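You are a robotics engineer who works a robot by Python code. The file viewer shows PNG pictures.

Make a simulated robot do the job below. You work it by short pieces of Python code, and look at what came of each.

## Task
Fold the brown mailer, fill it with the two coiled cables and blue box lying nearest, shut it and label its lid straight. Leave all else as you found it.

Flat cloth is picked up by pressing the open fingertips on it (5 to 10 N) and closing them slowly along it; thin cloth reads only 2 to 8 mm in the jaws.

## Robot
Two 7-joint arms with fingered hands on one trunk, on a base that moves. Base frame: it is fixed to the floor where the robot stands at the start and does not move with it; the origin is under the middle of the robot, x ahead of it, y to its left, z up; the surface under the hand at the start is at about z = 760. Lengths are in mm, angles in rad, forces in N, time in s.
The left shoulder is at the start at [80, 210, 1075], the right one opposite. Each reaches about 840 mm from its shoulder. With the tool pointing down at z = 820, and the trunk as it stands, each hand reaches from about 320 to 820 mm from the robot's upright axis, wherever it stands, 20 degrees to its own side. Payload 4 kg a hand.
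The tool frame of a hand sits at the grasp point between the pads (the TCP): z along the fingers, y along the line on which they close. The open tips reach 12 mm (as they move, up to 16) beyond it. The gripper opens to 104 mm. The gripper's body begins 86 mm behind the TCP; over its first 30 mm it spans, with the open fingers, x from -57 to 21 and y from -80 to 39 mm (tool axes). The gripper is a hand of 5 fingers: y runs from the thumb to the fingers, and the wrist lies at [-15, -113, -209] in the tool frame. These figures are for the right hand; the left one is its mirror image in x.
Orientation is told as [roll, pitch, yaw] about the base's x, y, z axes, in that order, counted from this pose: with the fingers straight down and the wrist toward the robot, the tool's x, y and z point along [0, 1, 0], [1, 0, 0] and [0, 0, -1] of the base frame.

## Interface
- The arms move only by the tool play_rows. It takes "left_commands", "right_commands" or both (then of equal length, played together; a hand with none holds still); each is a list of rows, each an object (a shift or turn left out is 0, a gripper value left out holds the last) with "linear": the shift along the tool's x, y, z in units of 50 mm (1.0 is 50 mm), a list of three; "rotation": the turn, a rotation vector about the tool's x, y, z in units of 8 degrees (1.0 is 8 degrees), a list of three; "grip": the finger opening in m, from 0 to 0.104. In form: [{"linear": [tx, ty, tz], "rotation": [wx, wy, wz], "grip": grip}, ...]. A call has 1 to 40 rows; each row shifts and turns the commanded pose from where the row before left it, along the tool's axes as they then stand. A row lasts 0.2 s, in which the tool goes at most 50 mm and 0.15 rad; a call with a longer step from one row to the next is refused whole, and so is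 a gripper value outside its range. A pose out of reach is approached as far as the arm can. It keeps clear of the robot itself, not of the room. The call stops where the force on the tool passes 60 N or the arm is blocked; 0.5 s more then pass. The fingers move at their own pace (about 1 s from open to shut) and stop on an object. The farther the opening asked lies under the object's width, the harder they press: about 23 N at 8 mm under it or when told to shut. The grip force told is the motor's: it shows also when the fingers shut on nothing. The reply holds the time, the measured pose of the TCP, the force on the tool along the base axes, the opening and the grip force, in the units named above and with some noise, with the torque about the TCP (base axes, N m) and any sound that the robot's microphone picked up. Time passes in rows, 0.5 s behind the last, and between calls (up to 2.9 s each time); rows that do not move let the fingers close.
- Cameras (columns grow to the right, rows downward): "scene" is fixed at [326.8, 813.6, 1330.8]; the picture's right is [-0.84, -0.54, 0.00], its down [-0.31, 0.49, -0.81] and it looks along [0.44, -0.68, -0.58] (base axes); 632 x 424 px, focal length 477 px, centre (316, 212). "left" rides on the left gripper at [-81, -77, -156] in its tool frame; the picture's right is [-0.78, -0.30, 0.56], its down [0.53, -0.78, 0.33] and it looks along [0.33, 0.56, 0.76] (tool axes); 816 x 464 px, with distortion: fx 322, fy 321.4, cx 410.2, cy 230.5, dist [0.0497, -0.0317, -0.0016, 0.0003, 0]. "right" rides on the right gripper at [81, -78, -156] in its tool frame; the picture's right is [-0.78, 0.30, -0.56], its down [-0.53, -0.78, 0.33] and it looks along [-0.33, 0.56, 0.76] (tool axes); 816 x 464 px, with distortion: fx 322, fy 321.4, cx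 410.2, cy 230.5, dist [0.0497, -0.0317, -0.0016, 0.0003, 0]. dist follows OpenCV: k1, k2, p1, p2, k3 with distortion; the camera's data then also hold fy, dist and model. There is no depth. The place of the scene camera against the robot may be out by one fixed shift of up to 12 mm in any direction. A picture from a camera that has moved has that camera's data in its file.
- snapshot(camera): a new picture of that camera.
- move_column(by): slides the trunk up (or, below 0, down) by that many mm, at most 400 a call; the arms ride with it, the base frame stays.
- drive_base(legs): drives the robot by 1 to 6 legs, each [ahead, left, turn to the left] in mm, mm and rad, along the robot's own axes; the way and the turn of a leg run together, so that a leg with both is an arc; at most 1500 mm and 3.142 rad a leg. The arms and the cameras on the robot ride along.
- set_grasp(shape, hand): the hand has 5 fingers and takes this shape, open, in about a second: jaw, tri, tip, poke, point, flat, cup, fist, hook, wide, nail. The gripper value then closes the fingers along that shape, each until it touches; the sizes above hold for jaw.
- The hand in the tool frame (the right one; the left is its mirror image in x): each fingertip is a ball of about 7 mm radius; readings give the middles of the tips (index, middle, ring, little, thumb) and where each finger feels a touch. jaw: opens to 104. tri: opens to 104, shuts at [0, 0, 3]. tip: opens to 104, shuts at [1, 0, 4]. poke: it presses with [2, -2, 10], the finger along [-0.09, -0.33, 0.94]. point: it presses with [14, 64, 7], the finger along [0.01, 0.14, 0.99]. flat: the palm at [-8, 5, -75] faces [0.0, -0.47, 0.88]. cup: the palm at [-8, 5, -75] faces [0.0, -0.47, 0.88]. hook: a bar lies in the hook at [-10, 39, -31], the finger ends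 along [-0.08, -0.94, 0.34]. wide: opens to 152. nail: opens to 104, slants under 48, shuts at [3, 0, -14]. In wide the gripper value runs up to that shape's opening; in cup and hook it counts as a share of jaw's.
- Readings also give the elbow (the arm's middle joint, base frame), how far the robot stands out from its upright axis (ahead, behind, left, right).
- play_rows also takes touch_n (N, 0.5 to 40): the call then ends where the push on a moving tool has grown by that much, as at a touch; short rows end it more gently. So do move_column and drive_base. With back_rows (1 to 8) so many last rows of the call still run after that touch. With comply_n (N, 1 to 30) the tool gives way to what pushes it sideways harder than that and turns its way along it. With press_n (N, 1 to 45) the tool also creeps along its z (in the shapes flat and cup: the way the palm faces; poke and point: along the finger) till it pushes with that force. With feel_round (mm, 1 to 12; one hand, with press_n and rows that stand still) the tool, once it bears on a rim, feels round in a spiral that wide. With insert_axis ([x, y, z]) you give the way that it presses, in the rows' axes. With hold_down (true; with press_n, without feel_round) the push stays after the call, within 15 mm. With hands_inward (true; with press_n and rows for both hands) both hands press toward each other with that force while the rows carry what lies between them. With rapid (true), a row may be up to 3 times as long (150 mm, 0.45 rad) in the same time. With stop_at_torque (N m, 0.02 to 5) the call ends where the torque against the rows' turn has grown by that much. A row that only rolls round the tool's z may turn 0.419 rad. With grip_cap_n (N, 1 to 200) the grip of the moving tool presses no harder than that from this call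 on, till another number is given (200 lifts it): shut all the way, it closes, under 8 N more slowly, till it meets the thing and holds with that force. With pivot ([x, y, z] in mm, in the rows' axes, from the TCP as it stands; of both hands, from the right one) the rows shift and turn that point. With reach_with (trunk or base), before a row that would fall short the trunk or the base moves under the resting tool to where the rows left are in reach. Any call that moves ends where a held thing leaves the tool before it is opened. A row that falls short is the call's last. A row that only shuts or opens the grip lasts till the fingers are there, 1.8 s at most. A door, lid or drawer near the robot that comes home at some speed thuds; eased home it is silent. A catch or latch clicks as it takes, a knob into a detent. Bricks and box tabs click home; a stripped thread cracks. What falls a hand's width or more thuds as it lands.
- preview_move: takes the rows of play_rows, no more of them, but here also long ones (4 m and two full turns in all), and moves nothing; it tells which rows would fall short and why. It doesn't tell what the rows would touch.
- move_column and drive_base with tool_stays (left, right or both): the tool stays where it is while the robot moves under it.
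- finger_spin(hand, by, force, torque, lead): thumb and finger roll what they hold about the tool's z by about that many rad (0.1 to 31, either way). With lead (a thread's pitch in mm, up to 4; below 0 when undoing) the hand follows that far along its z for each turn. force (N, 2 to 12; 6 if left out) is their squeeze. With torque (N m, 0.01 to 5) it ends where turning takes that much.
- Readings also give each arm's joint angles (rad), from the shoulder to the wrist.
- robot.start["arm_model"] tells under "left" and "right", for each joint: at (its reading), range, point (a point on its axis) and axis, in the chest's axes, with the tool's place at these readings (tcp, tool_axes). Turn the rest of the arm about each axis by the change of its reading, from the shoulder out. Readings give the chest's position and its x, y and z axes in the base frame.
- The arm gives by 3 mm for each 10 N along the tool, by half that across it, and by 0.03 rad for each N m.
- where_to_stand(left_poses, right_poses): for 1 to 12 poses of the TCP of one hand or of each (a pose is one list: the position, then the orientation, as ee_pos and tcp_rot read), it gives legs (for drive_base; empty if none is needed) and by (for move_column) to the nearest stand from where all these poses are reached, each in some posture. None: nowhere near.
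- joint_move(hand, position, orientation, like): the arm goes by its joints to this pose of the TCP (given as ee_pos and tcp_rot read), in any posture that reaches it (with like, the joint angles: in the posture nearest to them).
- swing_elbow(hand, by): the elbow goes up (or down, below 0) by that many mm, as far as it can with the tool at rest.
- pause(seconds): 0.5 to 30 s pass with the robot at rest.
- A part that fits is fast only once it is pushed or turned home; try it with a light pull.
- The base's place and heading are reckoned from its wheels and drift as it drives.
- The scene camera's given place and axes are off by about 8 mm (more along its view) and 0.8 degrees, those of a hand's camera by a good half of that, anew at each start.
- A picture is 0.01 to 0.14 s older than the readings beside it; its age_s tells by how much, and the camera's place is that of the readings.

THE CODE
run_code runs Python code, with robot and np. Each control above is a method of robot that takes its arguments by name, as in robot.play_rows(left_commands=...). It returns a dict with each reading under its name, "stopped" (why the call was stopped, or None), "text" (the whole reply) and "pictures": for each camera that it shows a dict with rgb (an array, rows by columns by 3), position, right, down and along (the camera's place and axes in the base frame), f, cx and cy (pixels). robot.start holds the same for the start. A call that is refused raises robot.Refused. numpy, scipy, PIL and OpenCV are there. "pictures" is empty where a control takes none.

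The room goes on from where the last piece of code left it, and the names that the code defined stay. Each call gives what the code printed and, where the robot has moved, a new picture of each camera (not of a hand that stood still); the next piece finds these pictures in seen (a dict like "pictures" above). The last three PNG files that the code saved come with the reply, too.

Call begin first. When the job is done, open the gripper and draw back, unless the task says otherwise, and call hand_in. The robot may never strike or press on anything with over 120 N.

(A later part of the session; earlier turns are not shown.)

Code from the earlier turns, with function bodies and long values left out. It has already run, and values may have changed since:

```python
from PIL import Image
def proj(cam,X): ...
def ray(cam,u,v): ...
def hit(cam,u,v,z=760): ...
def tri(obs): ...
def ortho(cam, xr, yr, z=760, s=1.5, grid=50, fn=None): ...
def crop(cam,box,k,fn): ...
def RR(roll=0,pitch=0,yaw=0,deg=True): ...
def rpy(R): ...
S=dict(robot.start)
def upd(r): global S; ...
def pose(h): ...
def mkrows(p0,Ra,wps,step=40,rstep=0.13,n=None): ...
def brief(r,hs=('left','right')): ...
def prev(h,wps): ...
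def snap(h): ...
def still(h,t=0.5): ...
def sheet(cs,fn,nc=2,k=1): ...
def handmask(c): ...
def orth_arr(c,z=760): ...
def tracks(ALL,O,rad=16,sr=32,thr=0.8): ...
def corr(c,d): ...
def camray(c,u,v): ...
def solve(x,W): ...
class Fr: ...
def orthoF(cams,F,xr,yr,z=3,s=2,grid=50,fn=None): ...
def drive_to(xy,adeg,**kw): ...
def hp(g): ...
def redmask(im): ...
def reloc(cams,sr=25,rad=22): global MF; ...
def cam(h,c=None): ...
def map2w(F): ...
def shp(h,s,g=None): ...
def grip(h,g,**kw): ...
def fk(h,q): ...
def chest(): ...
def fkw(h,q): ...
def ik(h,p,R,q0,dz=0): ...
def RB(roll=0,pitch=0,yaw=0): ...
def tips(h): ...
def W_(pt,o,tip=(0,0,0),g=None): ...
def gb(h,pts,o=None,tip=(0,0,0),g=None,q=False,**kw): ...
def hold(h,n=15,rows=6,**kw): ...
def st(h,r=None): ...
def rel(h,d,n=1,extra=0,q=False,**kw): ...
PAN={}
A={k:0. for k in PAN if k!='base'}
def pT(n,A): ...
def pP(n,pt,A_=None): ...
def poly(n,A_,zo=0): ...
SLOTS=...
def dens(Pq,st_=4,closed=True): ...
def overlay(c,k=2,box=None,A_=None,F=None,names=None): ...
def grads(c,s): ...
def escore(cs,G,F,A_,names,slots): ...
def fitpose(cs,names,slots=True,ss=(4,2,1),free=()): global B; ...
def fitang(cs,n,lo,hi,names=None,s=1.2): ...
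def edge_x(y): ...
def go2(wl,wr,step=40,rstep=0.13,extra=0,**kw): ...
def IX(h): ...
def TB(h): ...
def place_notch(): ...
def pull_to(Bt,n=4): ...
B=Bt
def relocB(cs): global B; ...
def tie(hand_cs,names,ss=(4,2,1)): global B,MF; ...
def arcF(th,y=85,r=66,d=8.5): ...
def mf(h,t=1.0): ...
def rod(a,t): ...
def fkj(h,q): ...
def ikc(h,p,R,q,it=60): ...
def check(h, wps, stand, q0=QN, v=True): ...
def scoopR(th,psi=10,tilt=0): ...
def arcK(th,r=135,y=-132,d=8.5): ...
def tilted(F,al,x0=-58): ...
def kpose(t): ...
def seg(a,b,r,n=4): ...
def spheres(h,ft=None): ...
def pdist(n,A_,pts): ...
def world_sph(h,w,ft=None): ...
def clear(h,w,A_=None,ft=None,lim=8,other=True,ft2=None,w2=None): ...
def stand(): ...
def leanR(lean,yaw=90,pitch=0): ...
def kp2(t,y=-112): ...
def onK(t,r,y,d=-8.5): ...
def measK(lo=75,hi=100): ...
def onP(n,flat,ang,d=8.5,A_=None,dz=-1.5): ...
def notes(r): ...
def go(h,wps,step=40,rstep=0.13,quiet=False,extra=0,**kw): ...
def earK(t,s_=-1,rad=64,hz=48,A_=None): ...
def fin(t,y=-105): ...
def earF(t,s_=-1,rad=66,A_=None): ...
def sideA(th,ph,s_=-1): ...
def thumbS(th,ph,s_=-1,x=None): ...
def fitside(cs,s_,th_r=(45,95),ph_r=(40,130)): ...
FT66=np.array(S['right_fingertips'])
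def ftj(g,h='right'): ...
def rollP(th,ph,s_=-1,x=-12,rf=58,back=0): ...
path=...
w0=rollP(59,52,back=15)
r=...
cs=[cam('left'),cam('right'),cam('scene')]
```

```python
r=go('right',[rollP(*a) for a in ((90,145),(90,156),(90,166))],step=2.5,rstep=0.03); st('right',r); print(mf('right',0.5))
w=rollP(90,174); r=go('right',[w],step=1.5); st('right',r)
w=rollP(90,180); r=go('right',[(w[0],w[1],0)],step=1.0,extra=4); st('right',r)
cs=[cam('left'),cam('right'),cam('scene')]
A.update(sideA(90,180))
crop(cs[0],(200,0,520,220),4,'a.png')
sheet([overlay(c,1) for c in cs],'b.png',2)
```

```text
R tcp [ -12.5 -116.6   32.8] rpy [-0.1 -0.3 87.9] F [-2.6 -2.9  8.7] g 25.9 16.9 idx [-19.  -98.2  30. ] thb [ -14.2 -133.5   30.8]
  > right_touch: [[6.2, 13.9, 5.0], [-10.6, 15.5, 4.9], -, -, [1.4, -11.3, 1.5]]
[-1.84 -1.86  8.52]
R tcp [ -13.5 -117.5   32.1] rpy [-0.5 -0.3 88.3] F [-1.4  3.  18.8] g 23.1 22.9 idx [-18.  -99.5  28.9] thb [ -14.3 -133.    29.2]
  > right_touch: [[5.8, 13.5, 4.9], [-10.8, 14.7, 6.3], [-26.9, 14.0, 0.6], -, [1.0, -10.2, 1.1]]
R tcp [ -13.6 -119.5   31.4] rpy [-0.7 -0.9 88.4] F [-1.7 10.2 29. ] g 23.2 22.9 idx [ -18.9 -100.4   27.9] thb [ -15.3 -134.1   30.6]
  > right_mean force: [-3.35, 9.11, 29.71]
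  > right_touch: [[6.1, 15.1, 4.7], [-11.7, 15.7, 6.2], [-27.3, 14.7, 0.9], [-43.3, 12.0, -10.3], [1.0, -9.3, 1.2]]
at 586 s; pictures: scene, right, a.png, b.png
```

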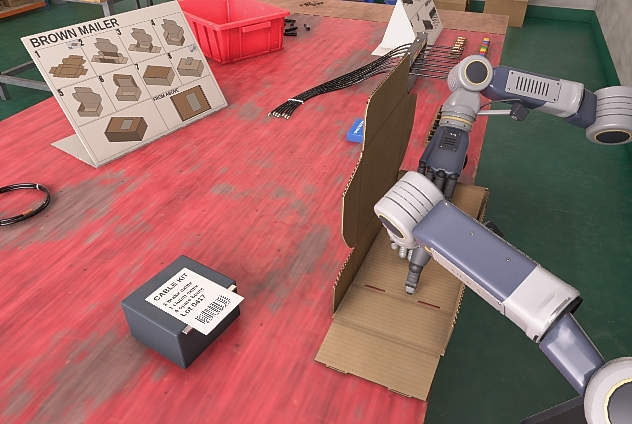

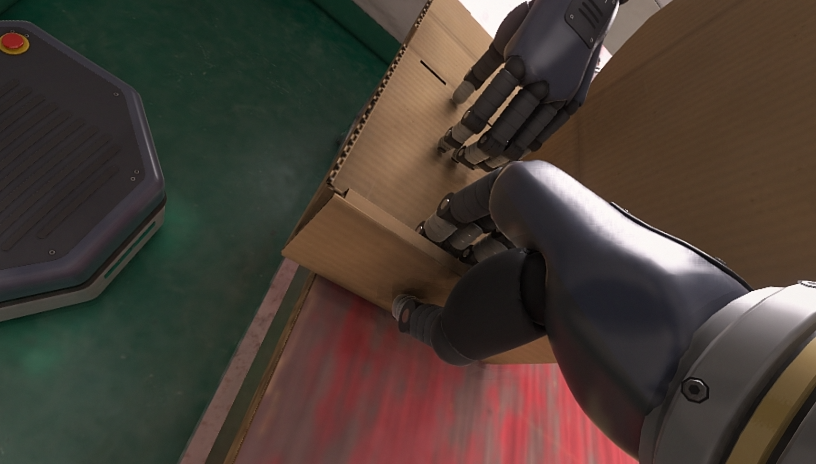

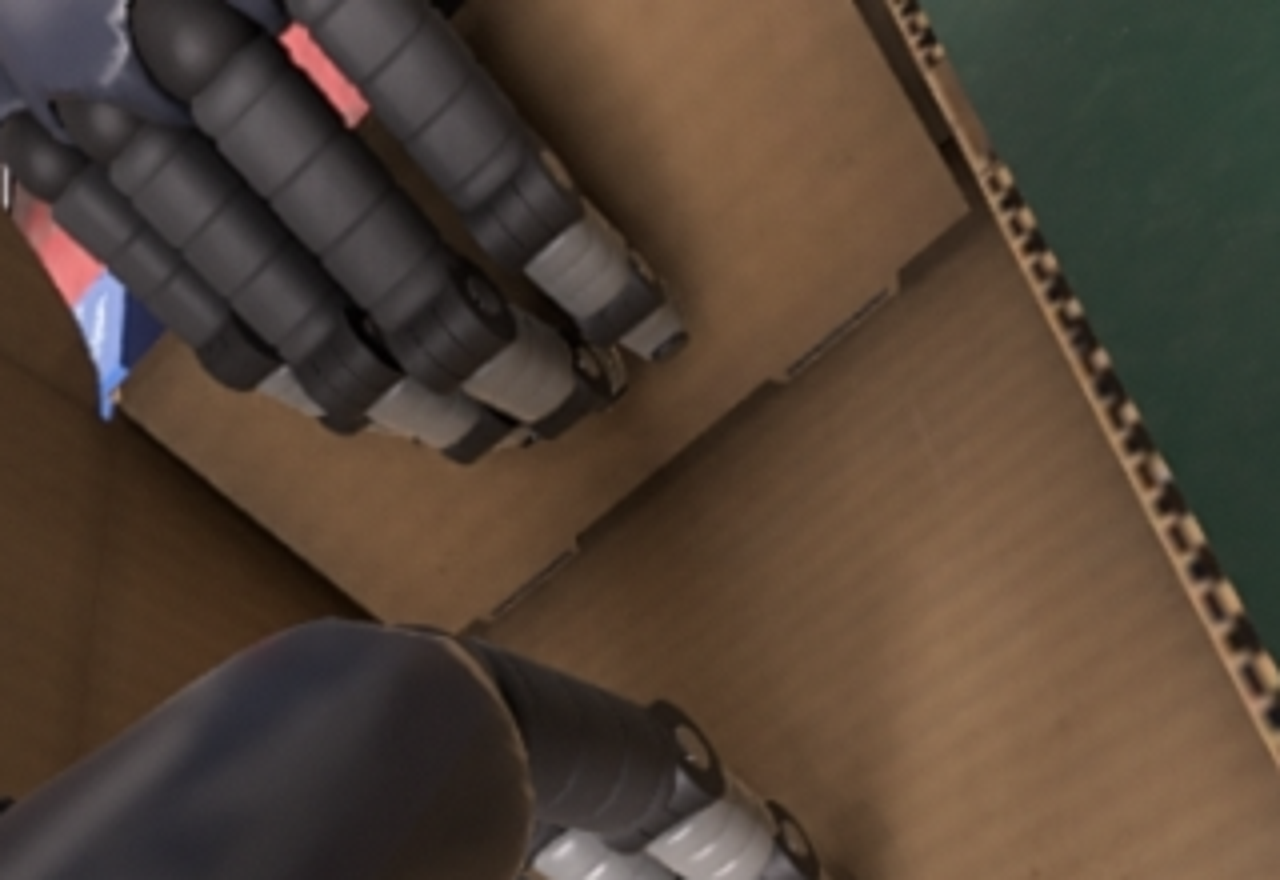

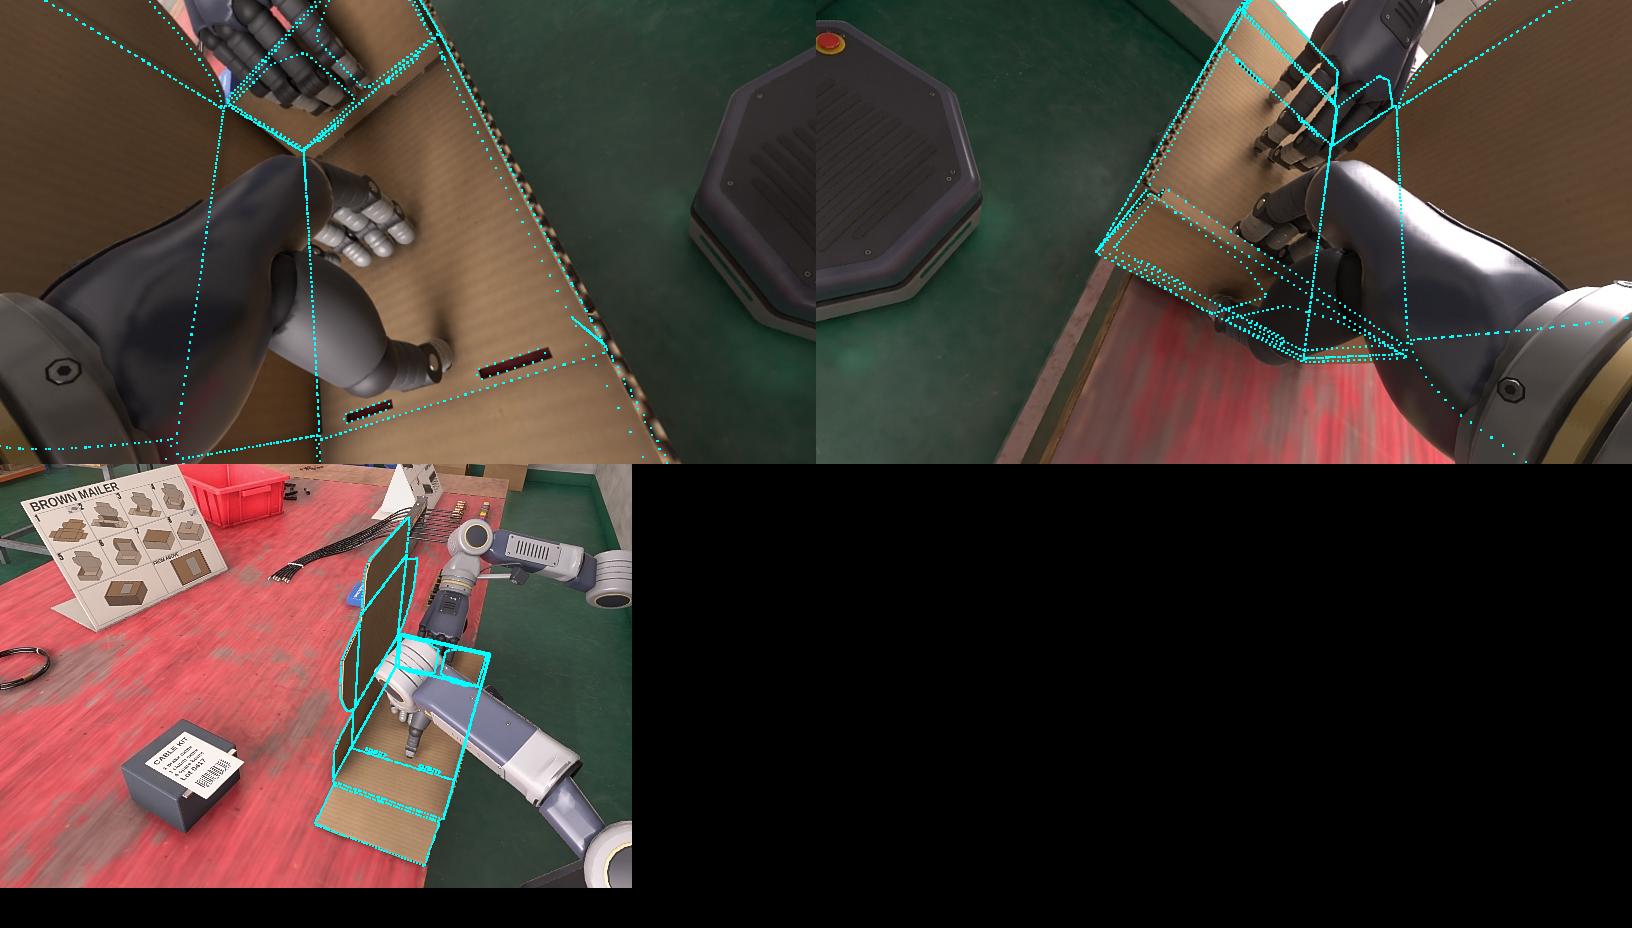

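```python
for d in ([0,1.5,4],[0,0,3],[0,0,2]):
    r=rel('right',d,3,3)
    if S['right_grip_width']<14: break
cs=[cam('left'),cam('right'),cam('scene')]
crop(cs[0],(200,0,520,220),4,'a.png')
```

```text
R tcp [ -13.6 -119.5   31.7] rpy [-0.4 -0.6 88.3] F [-3.   7.3 22.4] g 23.2 23.0 idx [ -18.9 -100.4   28.2] thb [ -15.3 -134.1   30.9]
  > right_mean force: [-3.06, 6.9, 22.55]
  > right_touch: [[5.9, 15.1, 5.3], [-11.2, 16.3, 5.8], [-28.3, 15.9, 0.4], [-42.1, 12.2, -9.5], [1.2, -10.3, 1.3]]
R tcp [ -13.6 -119.6   31.9] rpy [-0.3 -0.5 88.2] F [-2.3  7.  18.2] g 23.1 22.8 idx [ -18.9 -100.5   28.3] thb [ -15.4 -134.2   31.2]
  > right_mean force: [-3.02, 6.92, 18.51]
  > right_touch: [[5.9, 15.6, 5.2], [-12.4, 15.6, 6.2], [-27.7, 14.4, 0.1], [-43.0, 12.6, -10.4], [1.3, -8.5, 1.6]]
R tcp [ -12.2 -119.5   32.5] rpy [ 0.1 -0.5 88.3] F [-1.9  8.  15.1] g 23.1 23.5 idx [ -17.5 -100.4   29. ] thb [ -13.9 -134.1   31.8]
  > right_mean force: [-2.92, 7.64, 15.11]
  > right_touch: [[6.0, 15.3, 5.7], [-12.0, 15.5, 5.6], [-28.0, 15.0, 0.6], [-43.0, 12.2, -10.1], [1.0, -8.8, 0.9]]
at 590 s; pictures: scene, a.png
```

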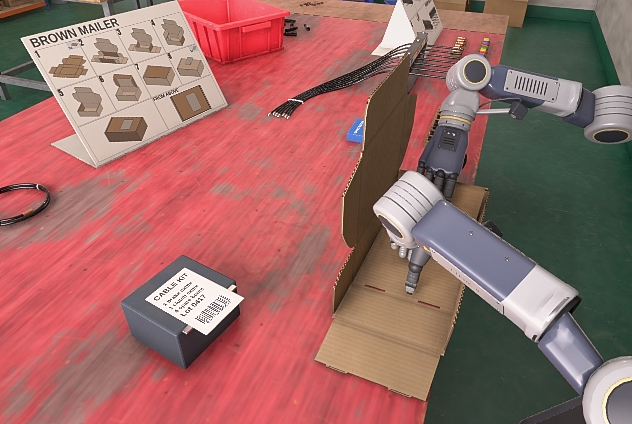

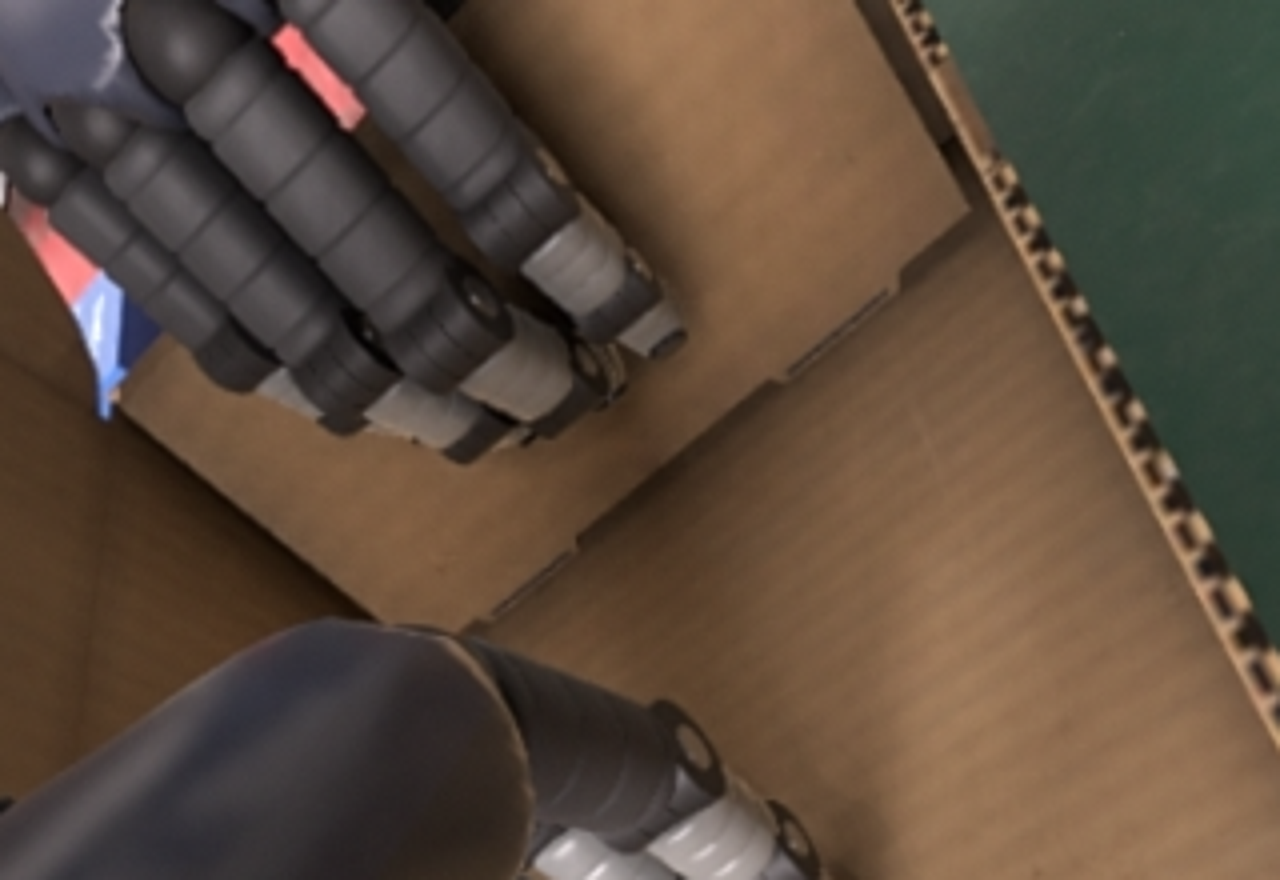

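```python
import inspect
print(PAN); print(A)
st('left');st('right')
```

```text
{'base': (None, None, None, [(-84.5, -128), (84.5, -128), (84.5, 128), (-84.5, 128)]), 'F': ('base', (-84.5, 0), (-1, 0), [(-84.5, -125.3), (-161.5, -125.3), (-161.5, -10.5), (-154, -8), (-151, 0), (-154, 8), (-161.5, 10.5), (-161.5, 125.3), (-84.5, 125.3)]), 'K': ('base', (84.5, 0), (1, 0), [(84.5, -125.3), (162, -125.3), (163.5, -117), (163.5, 117), (162, 125.3), (84.5, 125.3)]), 'lid': ('K', (163.5, 0), (1, 0), [(163.5, -117.3), (327, -117.3), (327, 117.3), (163.5, 117.3)]), 'T': ('lid', (327, 0), (1, 0), [(327, -112.3), (378, -112.3), (392, -106.5), (398, -93), (398, 93), (392, 106.5), (378, 112.3), (327, 112.3)]), 'eFL': ('F', (0, 125.3), (0, 1), [(-87, 125.3), (-87, 201), (-91, 204.5), (-144, 204.5), (-156, 180), (-159.5, 125.3)]), 'eKL': ('K', (0, 125.3), (0, 1), [(87, 125.3), (87, 201), (91, 204.5), (144, 204.5), (156, 180), (159.5, 125.3)]), 'SL': ('base', (0, 128), (0, 1), [(-85, 128), (-85, 206.8), (85, 206.8), (85, 128)]), 'bL': ('SL', (0, 206.8), (0, 1), [(-81, 206.8), (-81, 213), (81, 213), (81, 206.8)]), 'IL': ('bL', (0, 213), (0, 1), [(-81, 213), (-78, 288.7), (78, 288.7), (81, 213)]), 'dL': ('lid', (0, 117.3), (0, 1), [(165, 117.3), (167, 127), (174, 141), (186, 155), (208, 171), (234, 185.5), (295.5, 185.5), (319, 117.3)]), 'eFR': ('F', (0, -125.3), (0, -1), [(-87, -125.3), (-87, -201), (-91, -204.5), (-144, -204.5), (-156, -180), (-159.5, -125.3)]), 'eKR': ('K', (0, -125.3), (0, -1), [(87, -125.3), (87, -201), (91, -204.5), (144, -204.5), (156, -180), (159.5, -125.3)]), 'SR': ('base', (0, -128), (0, -1), [(-85, -128), (-85, -206.8), (85, -206.8), (85, -128)]), 'bR': ('SR', (0, -206.8), (0, -1), [(-81, -206.8), (-81, -213), (81, -213), (81, -206.8)]), 'IR': ('bR', (0, -213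), (0, -1), [(-81, -213), (-78, -288.7), (78, -288.7), (81, -213)]), 'dR': ('lid', (0, -117.3), (0, -1), [(165, -117.3), (167, -127), (174, -141), (186, -155), (208, -171), (234, -185.5), (295.5, -185.5), (319, -117.3)])}
{'F': 88.5, 'K': 89.0, 'lid': 0.5, 'T': 0.0, 'eFL': 0.0, 'eKL': 0.0, 'SL': 0.0, 'bL': 0.0, 'IL': 0.0, 'dL': 0.0, 'eFR': 86.0, 'eKR': 87.0, 'SR': 90, 'bR': 90.0, 'IR': 90.0, 'dR': 4.0}
L tcp [-8.  71.3 12.1] rpy [  0.3  -0.3 -84.9] F [ 0.1 -1.4 22.7] g 59.1 0.9 idx [-11.1  34.3   8.7] thb [-11.3 109.1   8.8]
R tcp [ -12.2 -119.5   32.5] rpy [ 0.1 -0.5 88.3] F [-1.9  8.  15.1] g 23.1 23.5 idx [ -17.5 -100.4   29. ] thb [ -13.9 -134.1   31.8]
at 590 s; pictures: none, as the robot has not moved
```

```python
cl=snap('left'); cr=snap('right'); cs=snap('scene')
Image.fromarray(cl['rgb']).resize((1632,928),Image.LANCZOS).save('a.png')
Image.fromarray(cr['rgb']).resize((1632,928),Image.LANCZOS).save('b.png')
Image.fromarray(cs['rgb']).resize((1264,848),Image.LANCZOS).save('c.png')
```

```text
at 590 s; pictures: a.png, b.png, c.png
```

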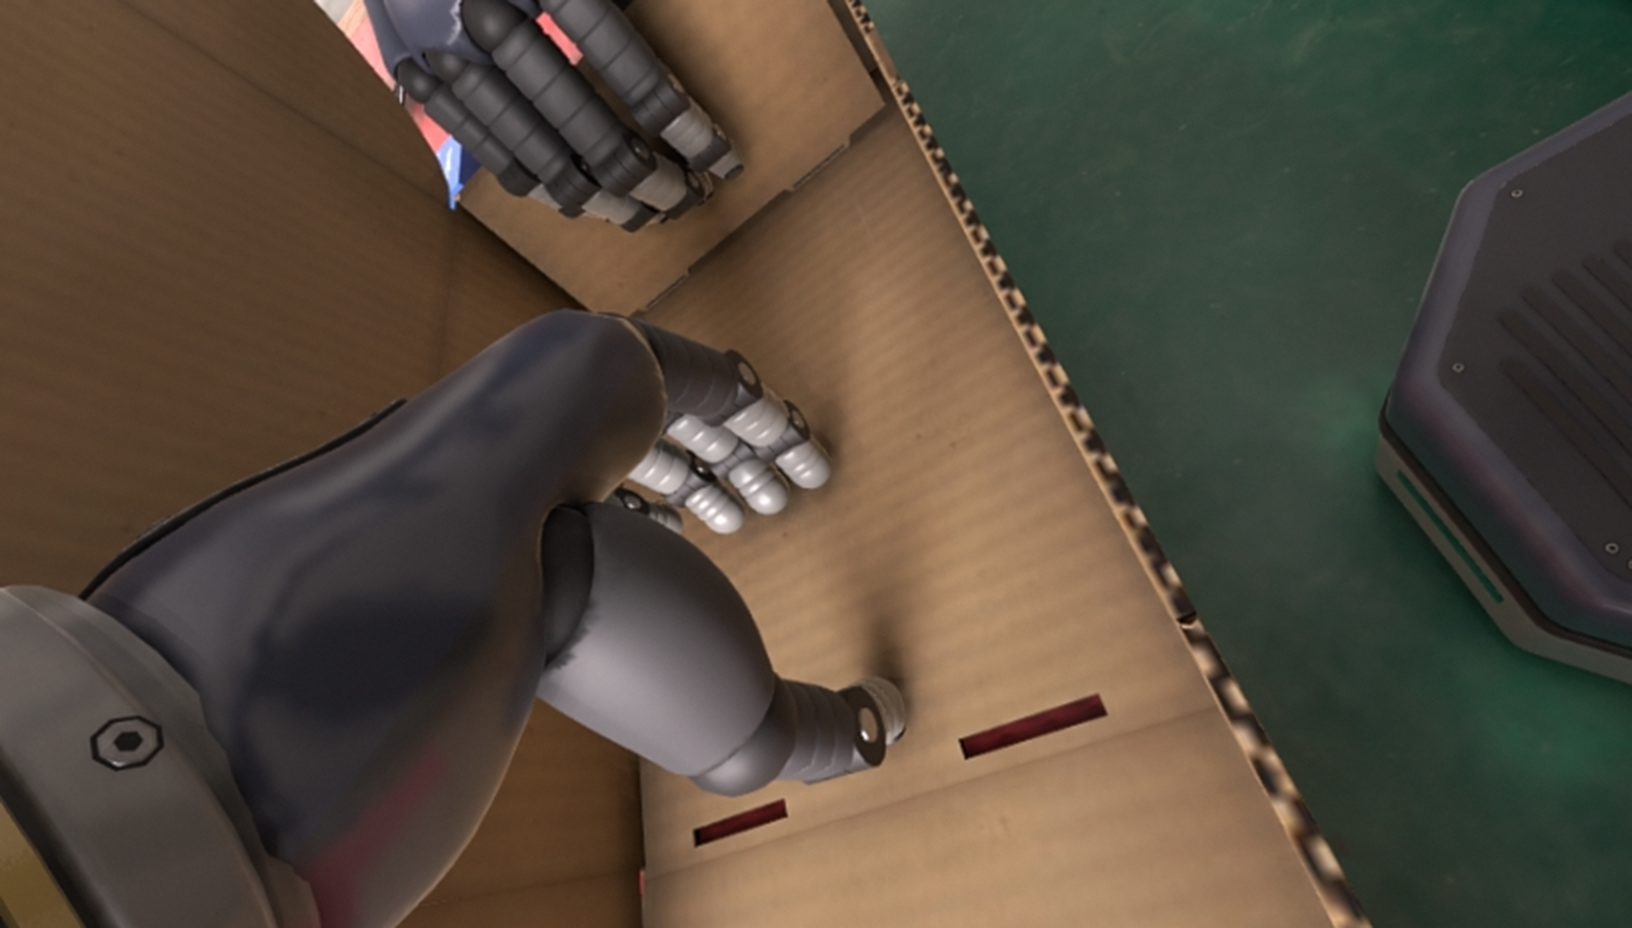

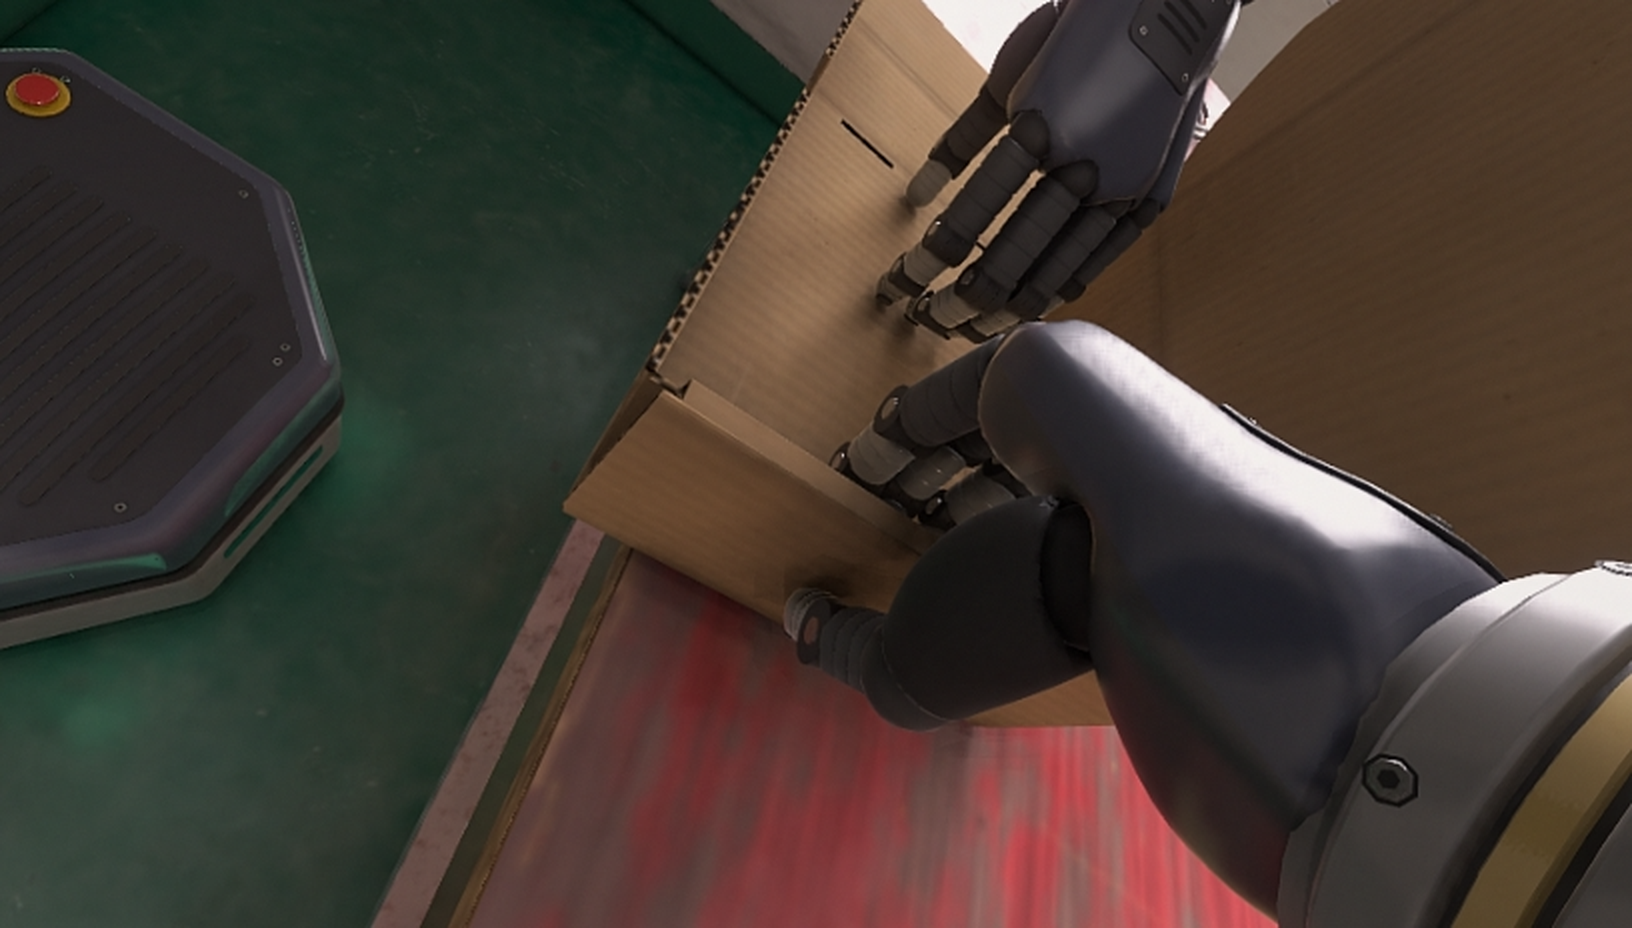

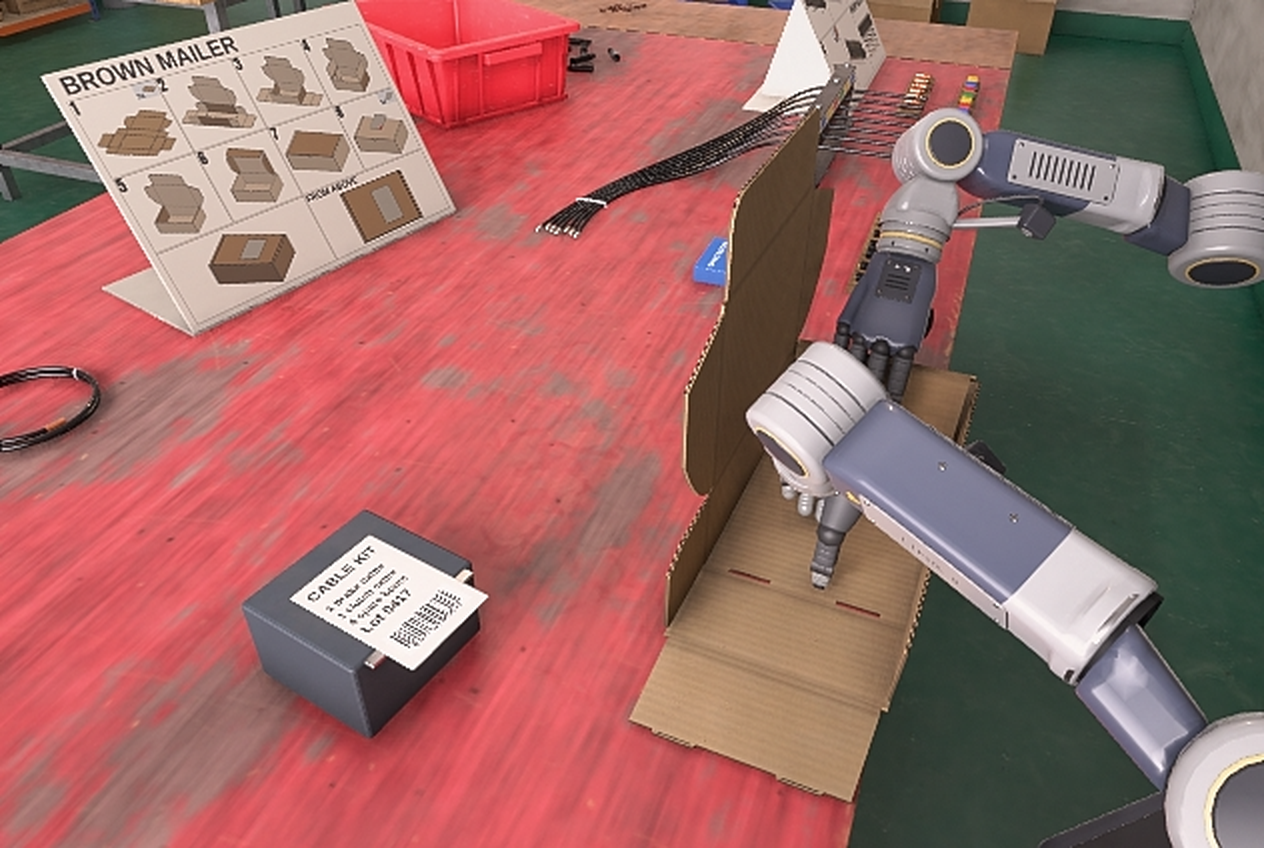

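```python
for i in range(4):
    r=rel('right',[0,0.5,3],1,extra=2); notes(r)
    f=B.R.T@np.array(S['right_force'])
    if f[2]<-3 or S['right_grip_width']<12: break
cl=snap('left'); crop(cl,(200,0,480,200),5,'a.png')
```

```text
R tcp [ -12.2 -119.9   32.9] rpy [ 0.2 -0.4 88.3] F [-1.3  8.2  9.9] g 22.6 22.9 idx [ -17.6 -100.8   29.4] thb [ -14.  -134.5   32.2]
  > right_mean force: [-3.16, 8.13, 9.67]
  > right_touch: [[5.5, 15.4, 4.2], [-12.3, 15.7, 5.6], [-27.7, 15.5, 1.3], [-43.5, 12.8, -9.9], [1.5, -9.0, 0.8]]
R tcp [ -12.9 -120.8   31.6] rpy [ 0.4 -0.2 88.4] F [-2.3  6.7  4.2] g 22.1 23.1 idx [ -18.3 -101.7   28. ] thb [ -14.6 -135.3   31. ]
  > right_mean force: [-3.06, 6.04, 4.5]
  > right_touch: [[6.3, 14.9, 3.9], [-11.0, 16.0, 4.7], [-28.0, 15.1, 0.7], [-43.1, 11.7, -9.8], [1.4, -8.9, 0.8]]
R tcp [ -12.9 -121.    32. ] rpy [ 0.5  0.1 88.2] F [-1.7  6.1 -0.1] g 21.8 22.4 idx [ -18.2 -101.9   28.3] thb [ -14.7 -135.5   31.4]
  > right_mean force: [-2.22, 5.35, 0.09]
  > right_touch: [[5.9, 14.9, 4.8], [-11.5, 16.1, 5.5], [-27.8, 15.9, 1.1], [-42.8, 12.2, -10.4], [1.0, -9.1, 0.2]]
R tcp [ -13.  -121.1   34.7] rpy [ 0.6  0.3 88.1] F [-0.2  3.6  0.4] g 20.8 23.0 idx [ -18.8 -103.3   30.5] thb [ -15.  -134.4   33.8]
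  > right_mean force: [-1.12, 4.45, -0.02]
  > right_touch: [[5.8, 14.3, 4.4], [-11.0, 14.6, 5.4], [-28.1, 13.6, 0.9], [-42.6, 11.5, -11.3], [1.3, -7.9, 0.9]]
at 593 s; pictures: scene, a.png
```

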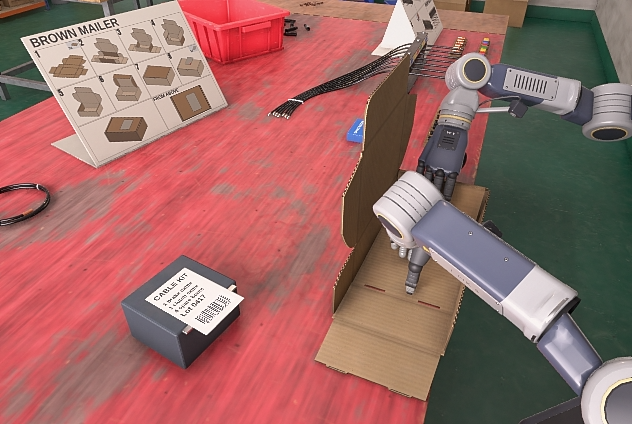

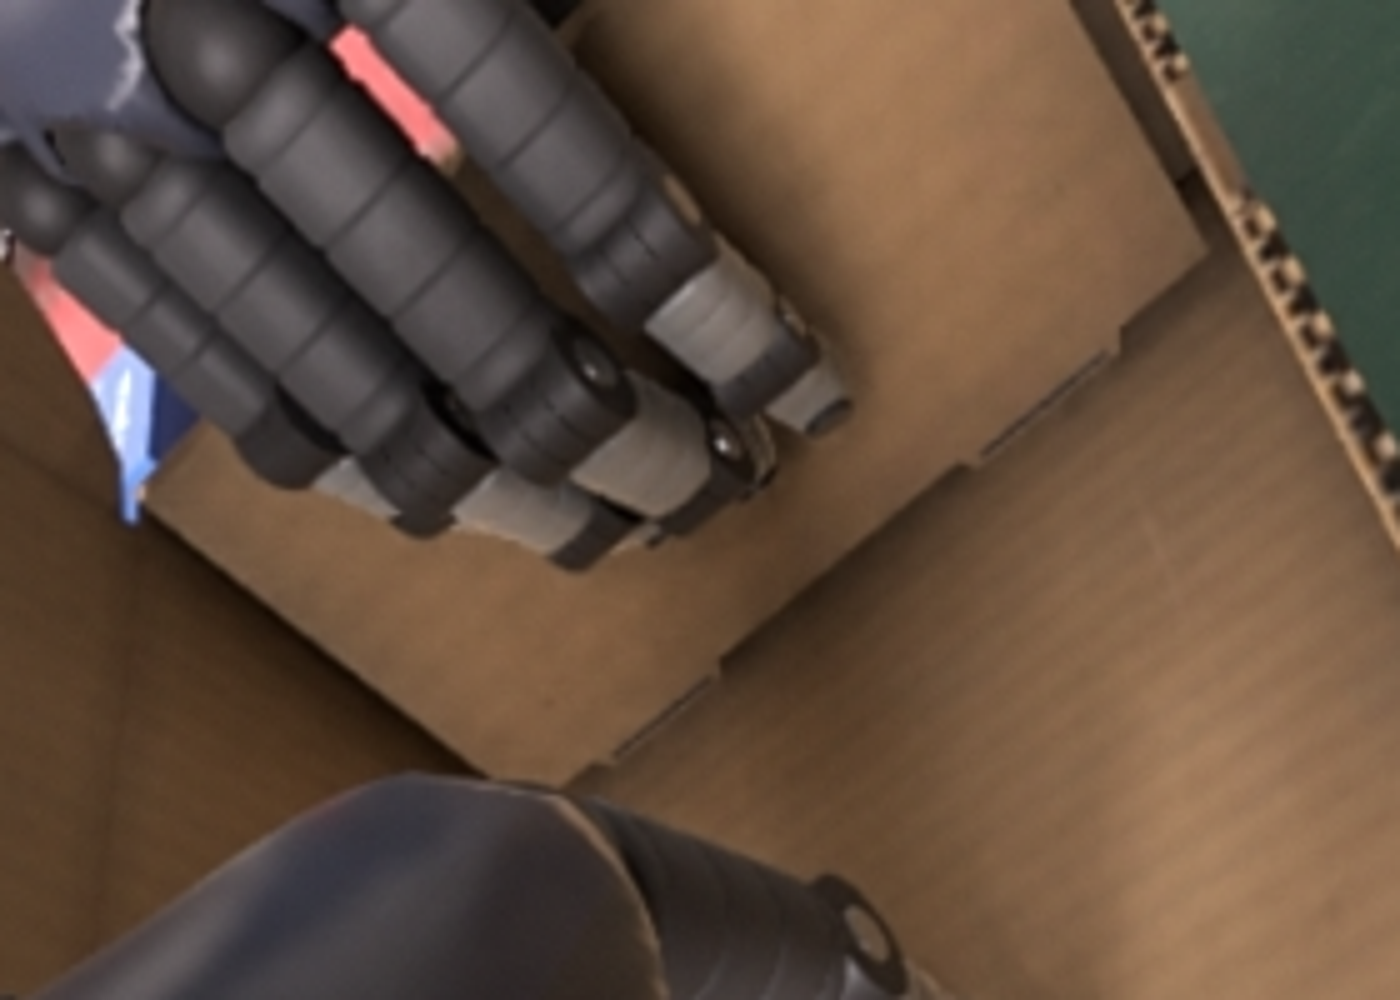

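```python
c=cam('left',cl)
for (u,v) in [(975,470),(1120,347),(612,765),(718,682),(1208,255),(570,790)]:
    p=hit(c,200+u/5-.5,v/5-.5,z=B.w([0,0,3])[2]); print(B.l(p).round(1))
print(SLOTS)
overlay(c,5,(200,0,480,200),names=['base','IR','F','K']).save('a.png')
cr=cam('right'); overlay(cr,4,(260,140,560,380),names=['base','SR','bR','F']).save('b.png')
```

```text
[ -29.1 -102.8    3. ]
[ -59.3 -103.6    3. ]
[  59.8 -102.9    3. ]
[  31.7 -102.3    3. ]
[ -77.5 -107.5    3. ]
[  71.3 -105.2    3. ]
[[(-61.5, -123.9, 3), (-27.5, -123.9, 3), (-27.5, -119.5, 3), (-61.5, -119.5, 3)], [(-61.5, 119.5, 3), (-27.5, 119.5, 3), (-27.5, 123.9, 3), (-61.5, 123.9, 3)], [(27.5, -123.9, 3), (61.5, -123.9, 3), (61.5, -119.5, 3), (27.5, -119.5, 3)], [(27.5, 119.5, 3), (61.5, 119.5, 3), (61.5, 123.9, 3), (27.5, 123.9, 3)]]
at 593 s; pictures: a.png, b.png
```

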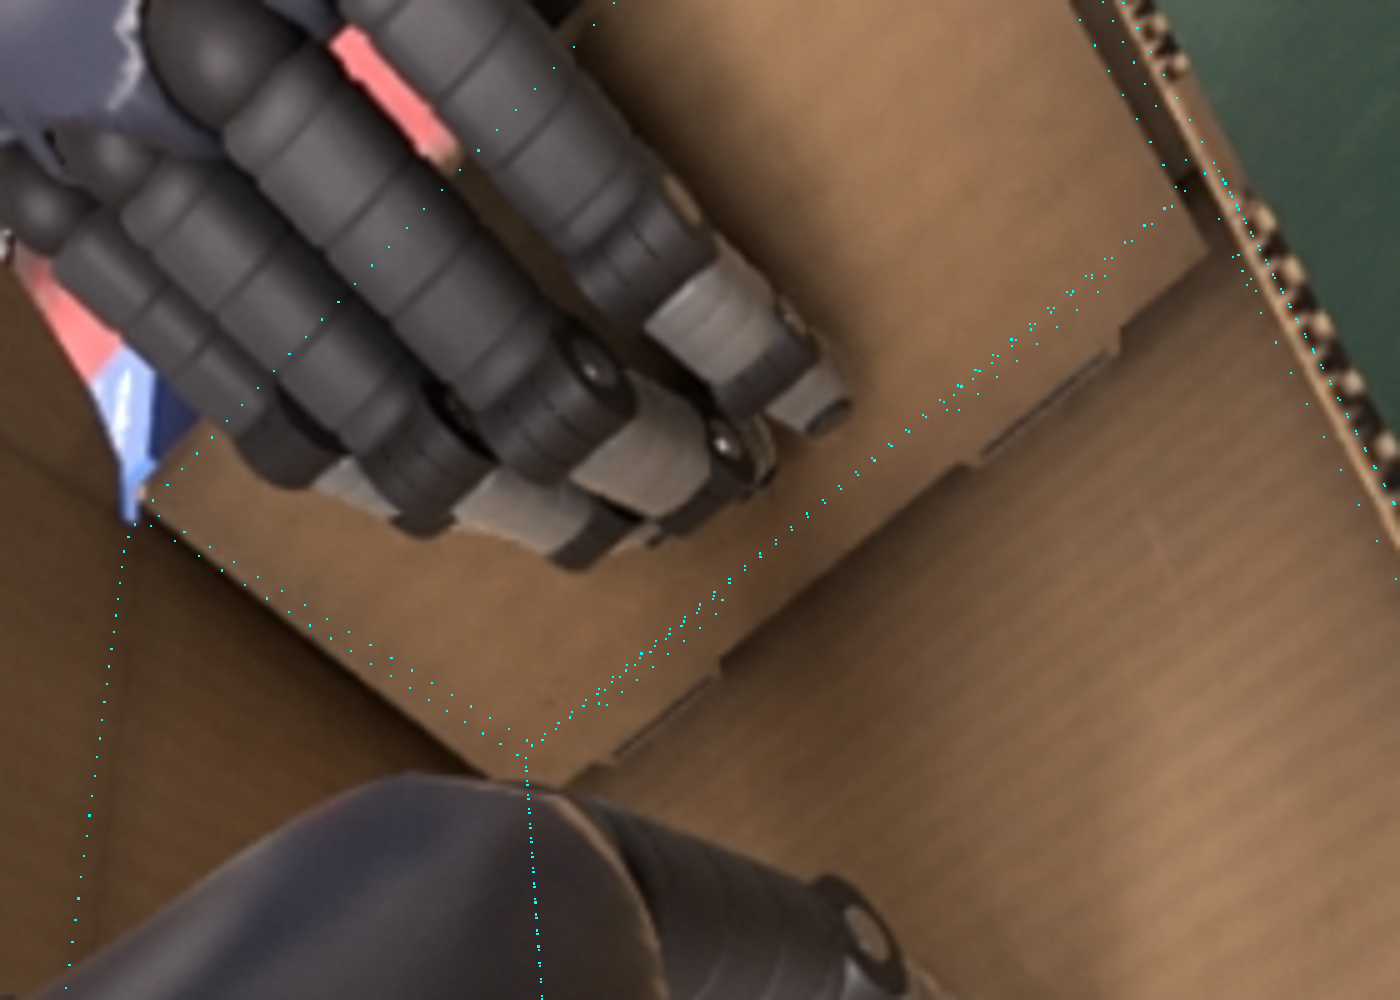

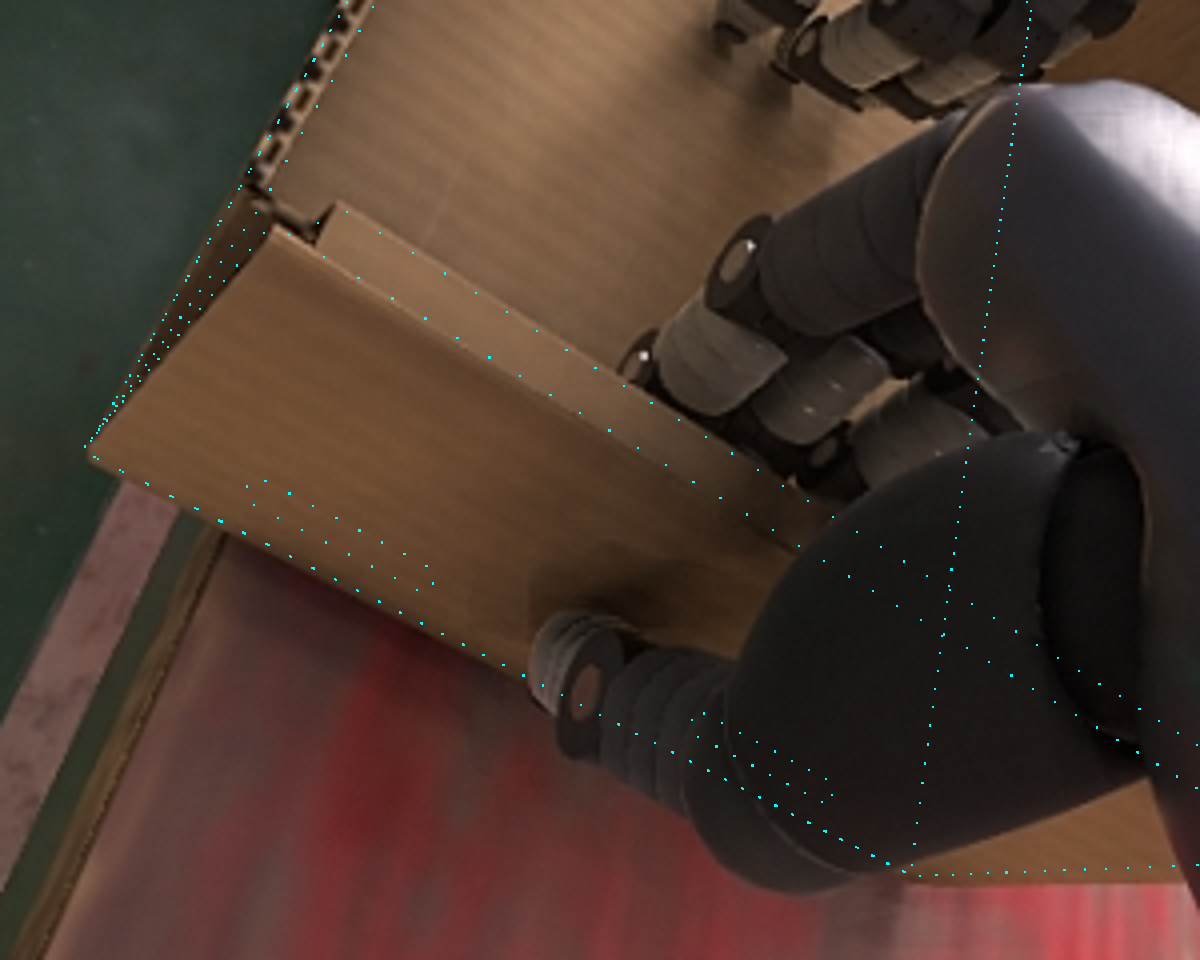

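```python
for i in range(4):
    r=upd(robot.play_rows(right_commands=[{'rotation':[-0.2,0,0]},{'rotation':[-0.2,0,0]},{},{}],pivot=[0,-8,1])); st('right',r)
    if S['right_grip_width']<12: break
cl=snap('left'); crop(cl,(200,0,480,200),5,'a.png')
```

```text
R tcp [ -12.7 -122.4   34.7] rpy [ 0.7 -2.4 88. ] F [-1.4  3.4 -0.1] g 17.6 23.3 idx [ -16.9 -104.9   31.2] thb [ -14.2 -134.8   32.2]
  > right_mean force: [-2.1, 3.11, -0.11]
  > right_touch: [[4.9, 11.9, 4.2], [-12.8, 12.6, 3.6], [-28.0, 12.8, 0.2], [-42.6, 11.8, -12.4], [0.9, -7.5, 2.2]]
R tcp [ -12.1 -123.8   34.7] rpy [ 0.5 -5.5 87.6] F [-3.   0.5 -0.2] g 16.0 22.8 idx [ -17.5 -108.6   33.4] thb [ -13.3 -133.1   32.4]
  > right_mean force: [-2.5, 0.85, -0.22]
  > right_touch: [[4.8, 10.0, 4.2], [-10.9, 11.1, 4.1], [-28.0, 12.2, -1.1], [-42.9, 12.1, -11.8], [1.2, -5.5, 2.1]]
R tcp [ -11.2 -124.    37. ] rpy [ 0.3 -8.7 87.6] F [ 0.  -1.  -1.6] g 13.8 23.0 idx [ -18.5 -111.2   35.6] thb [ -12.4 -133.2   34.2]
  > right_mean force: [-0.7, -0.38, -1.0]
  > right_touch: [[6.9, 8.0, 2.7], [-10.9, 8.1, 2.9], [-28.1, 9.8, -0.6], [-43.2, 11.3, -11.7], [1.7, -5.5, 2.6]]
R tcp [ -12.5 -125.1   38.8] rpy [  0.5 -11.6  87.7] F [ 0.2 -3.3 -0.9] g 11.0 22.9 idx [ -18.3 -114.1   37.6] thb [ -13.7 -133.    35.5]
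  > right_mean force: [-0.42, -2.25, -1.23]
  > right_touch: [[5.1, 6.7, 1.9], [-10.6, 7.0, 1.8], [-28.3, 8.4, -2.5], [-42.9, 10.9, -13.0], [0.9, -4.2, 2.3]]
at 598 s; pictures: scene, right, a.png
```

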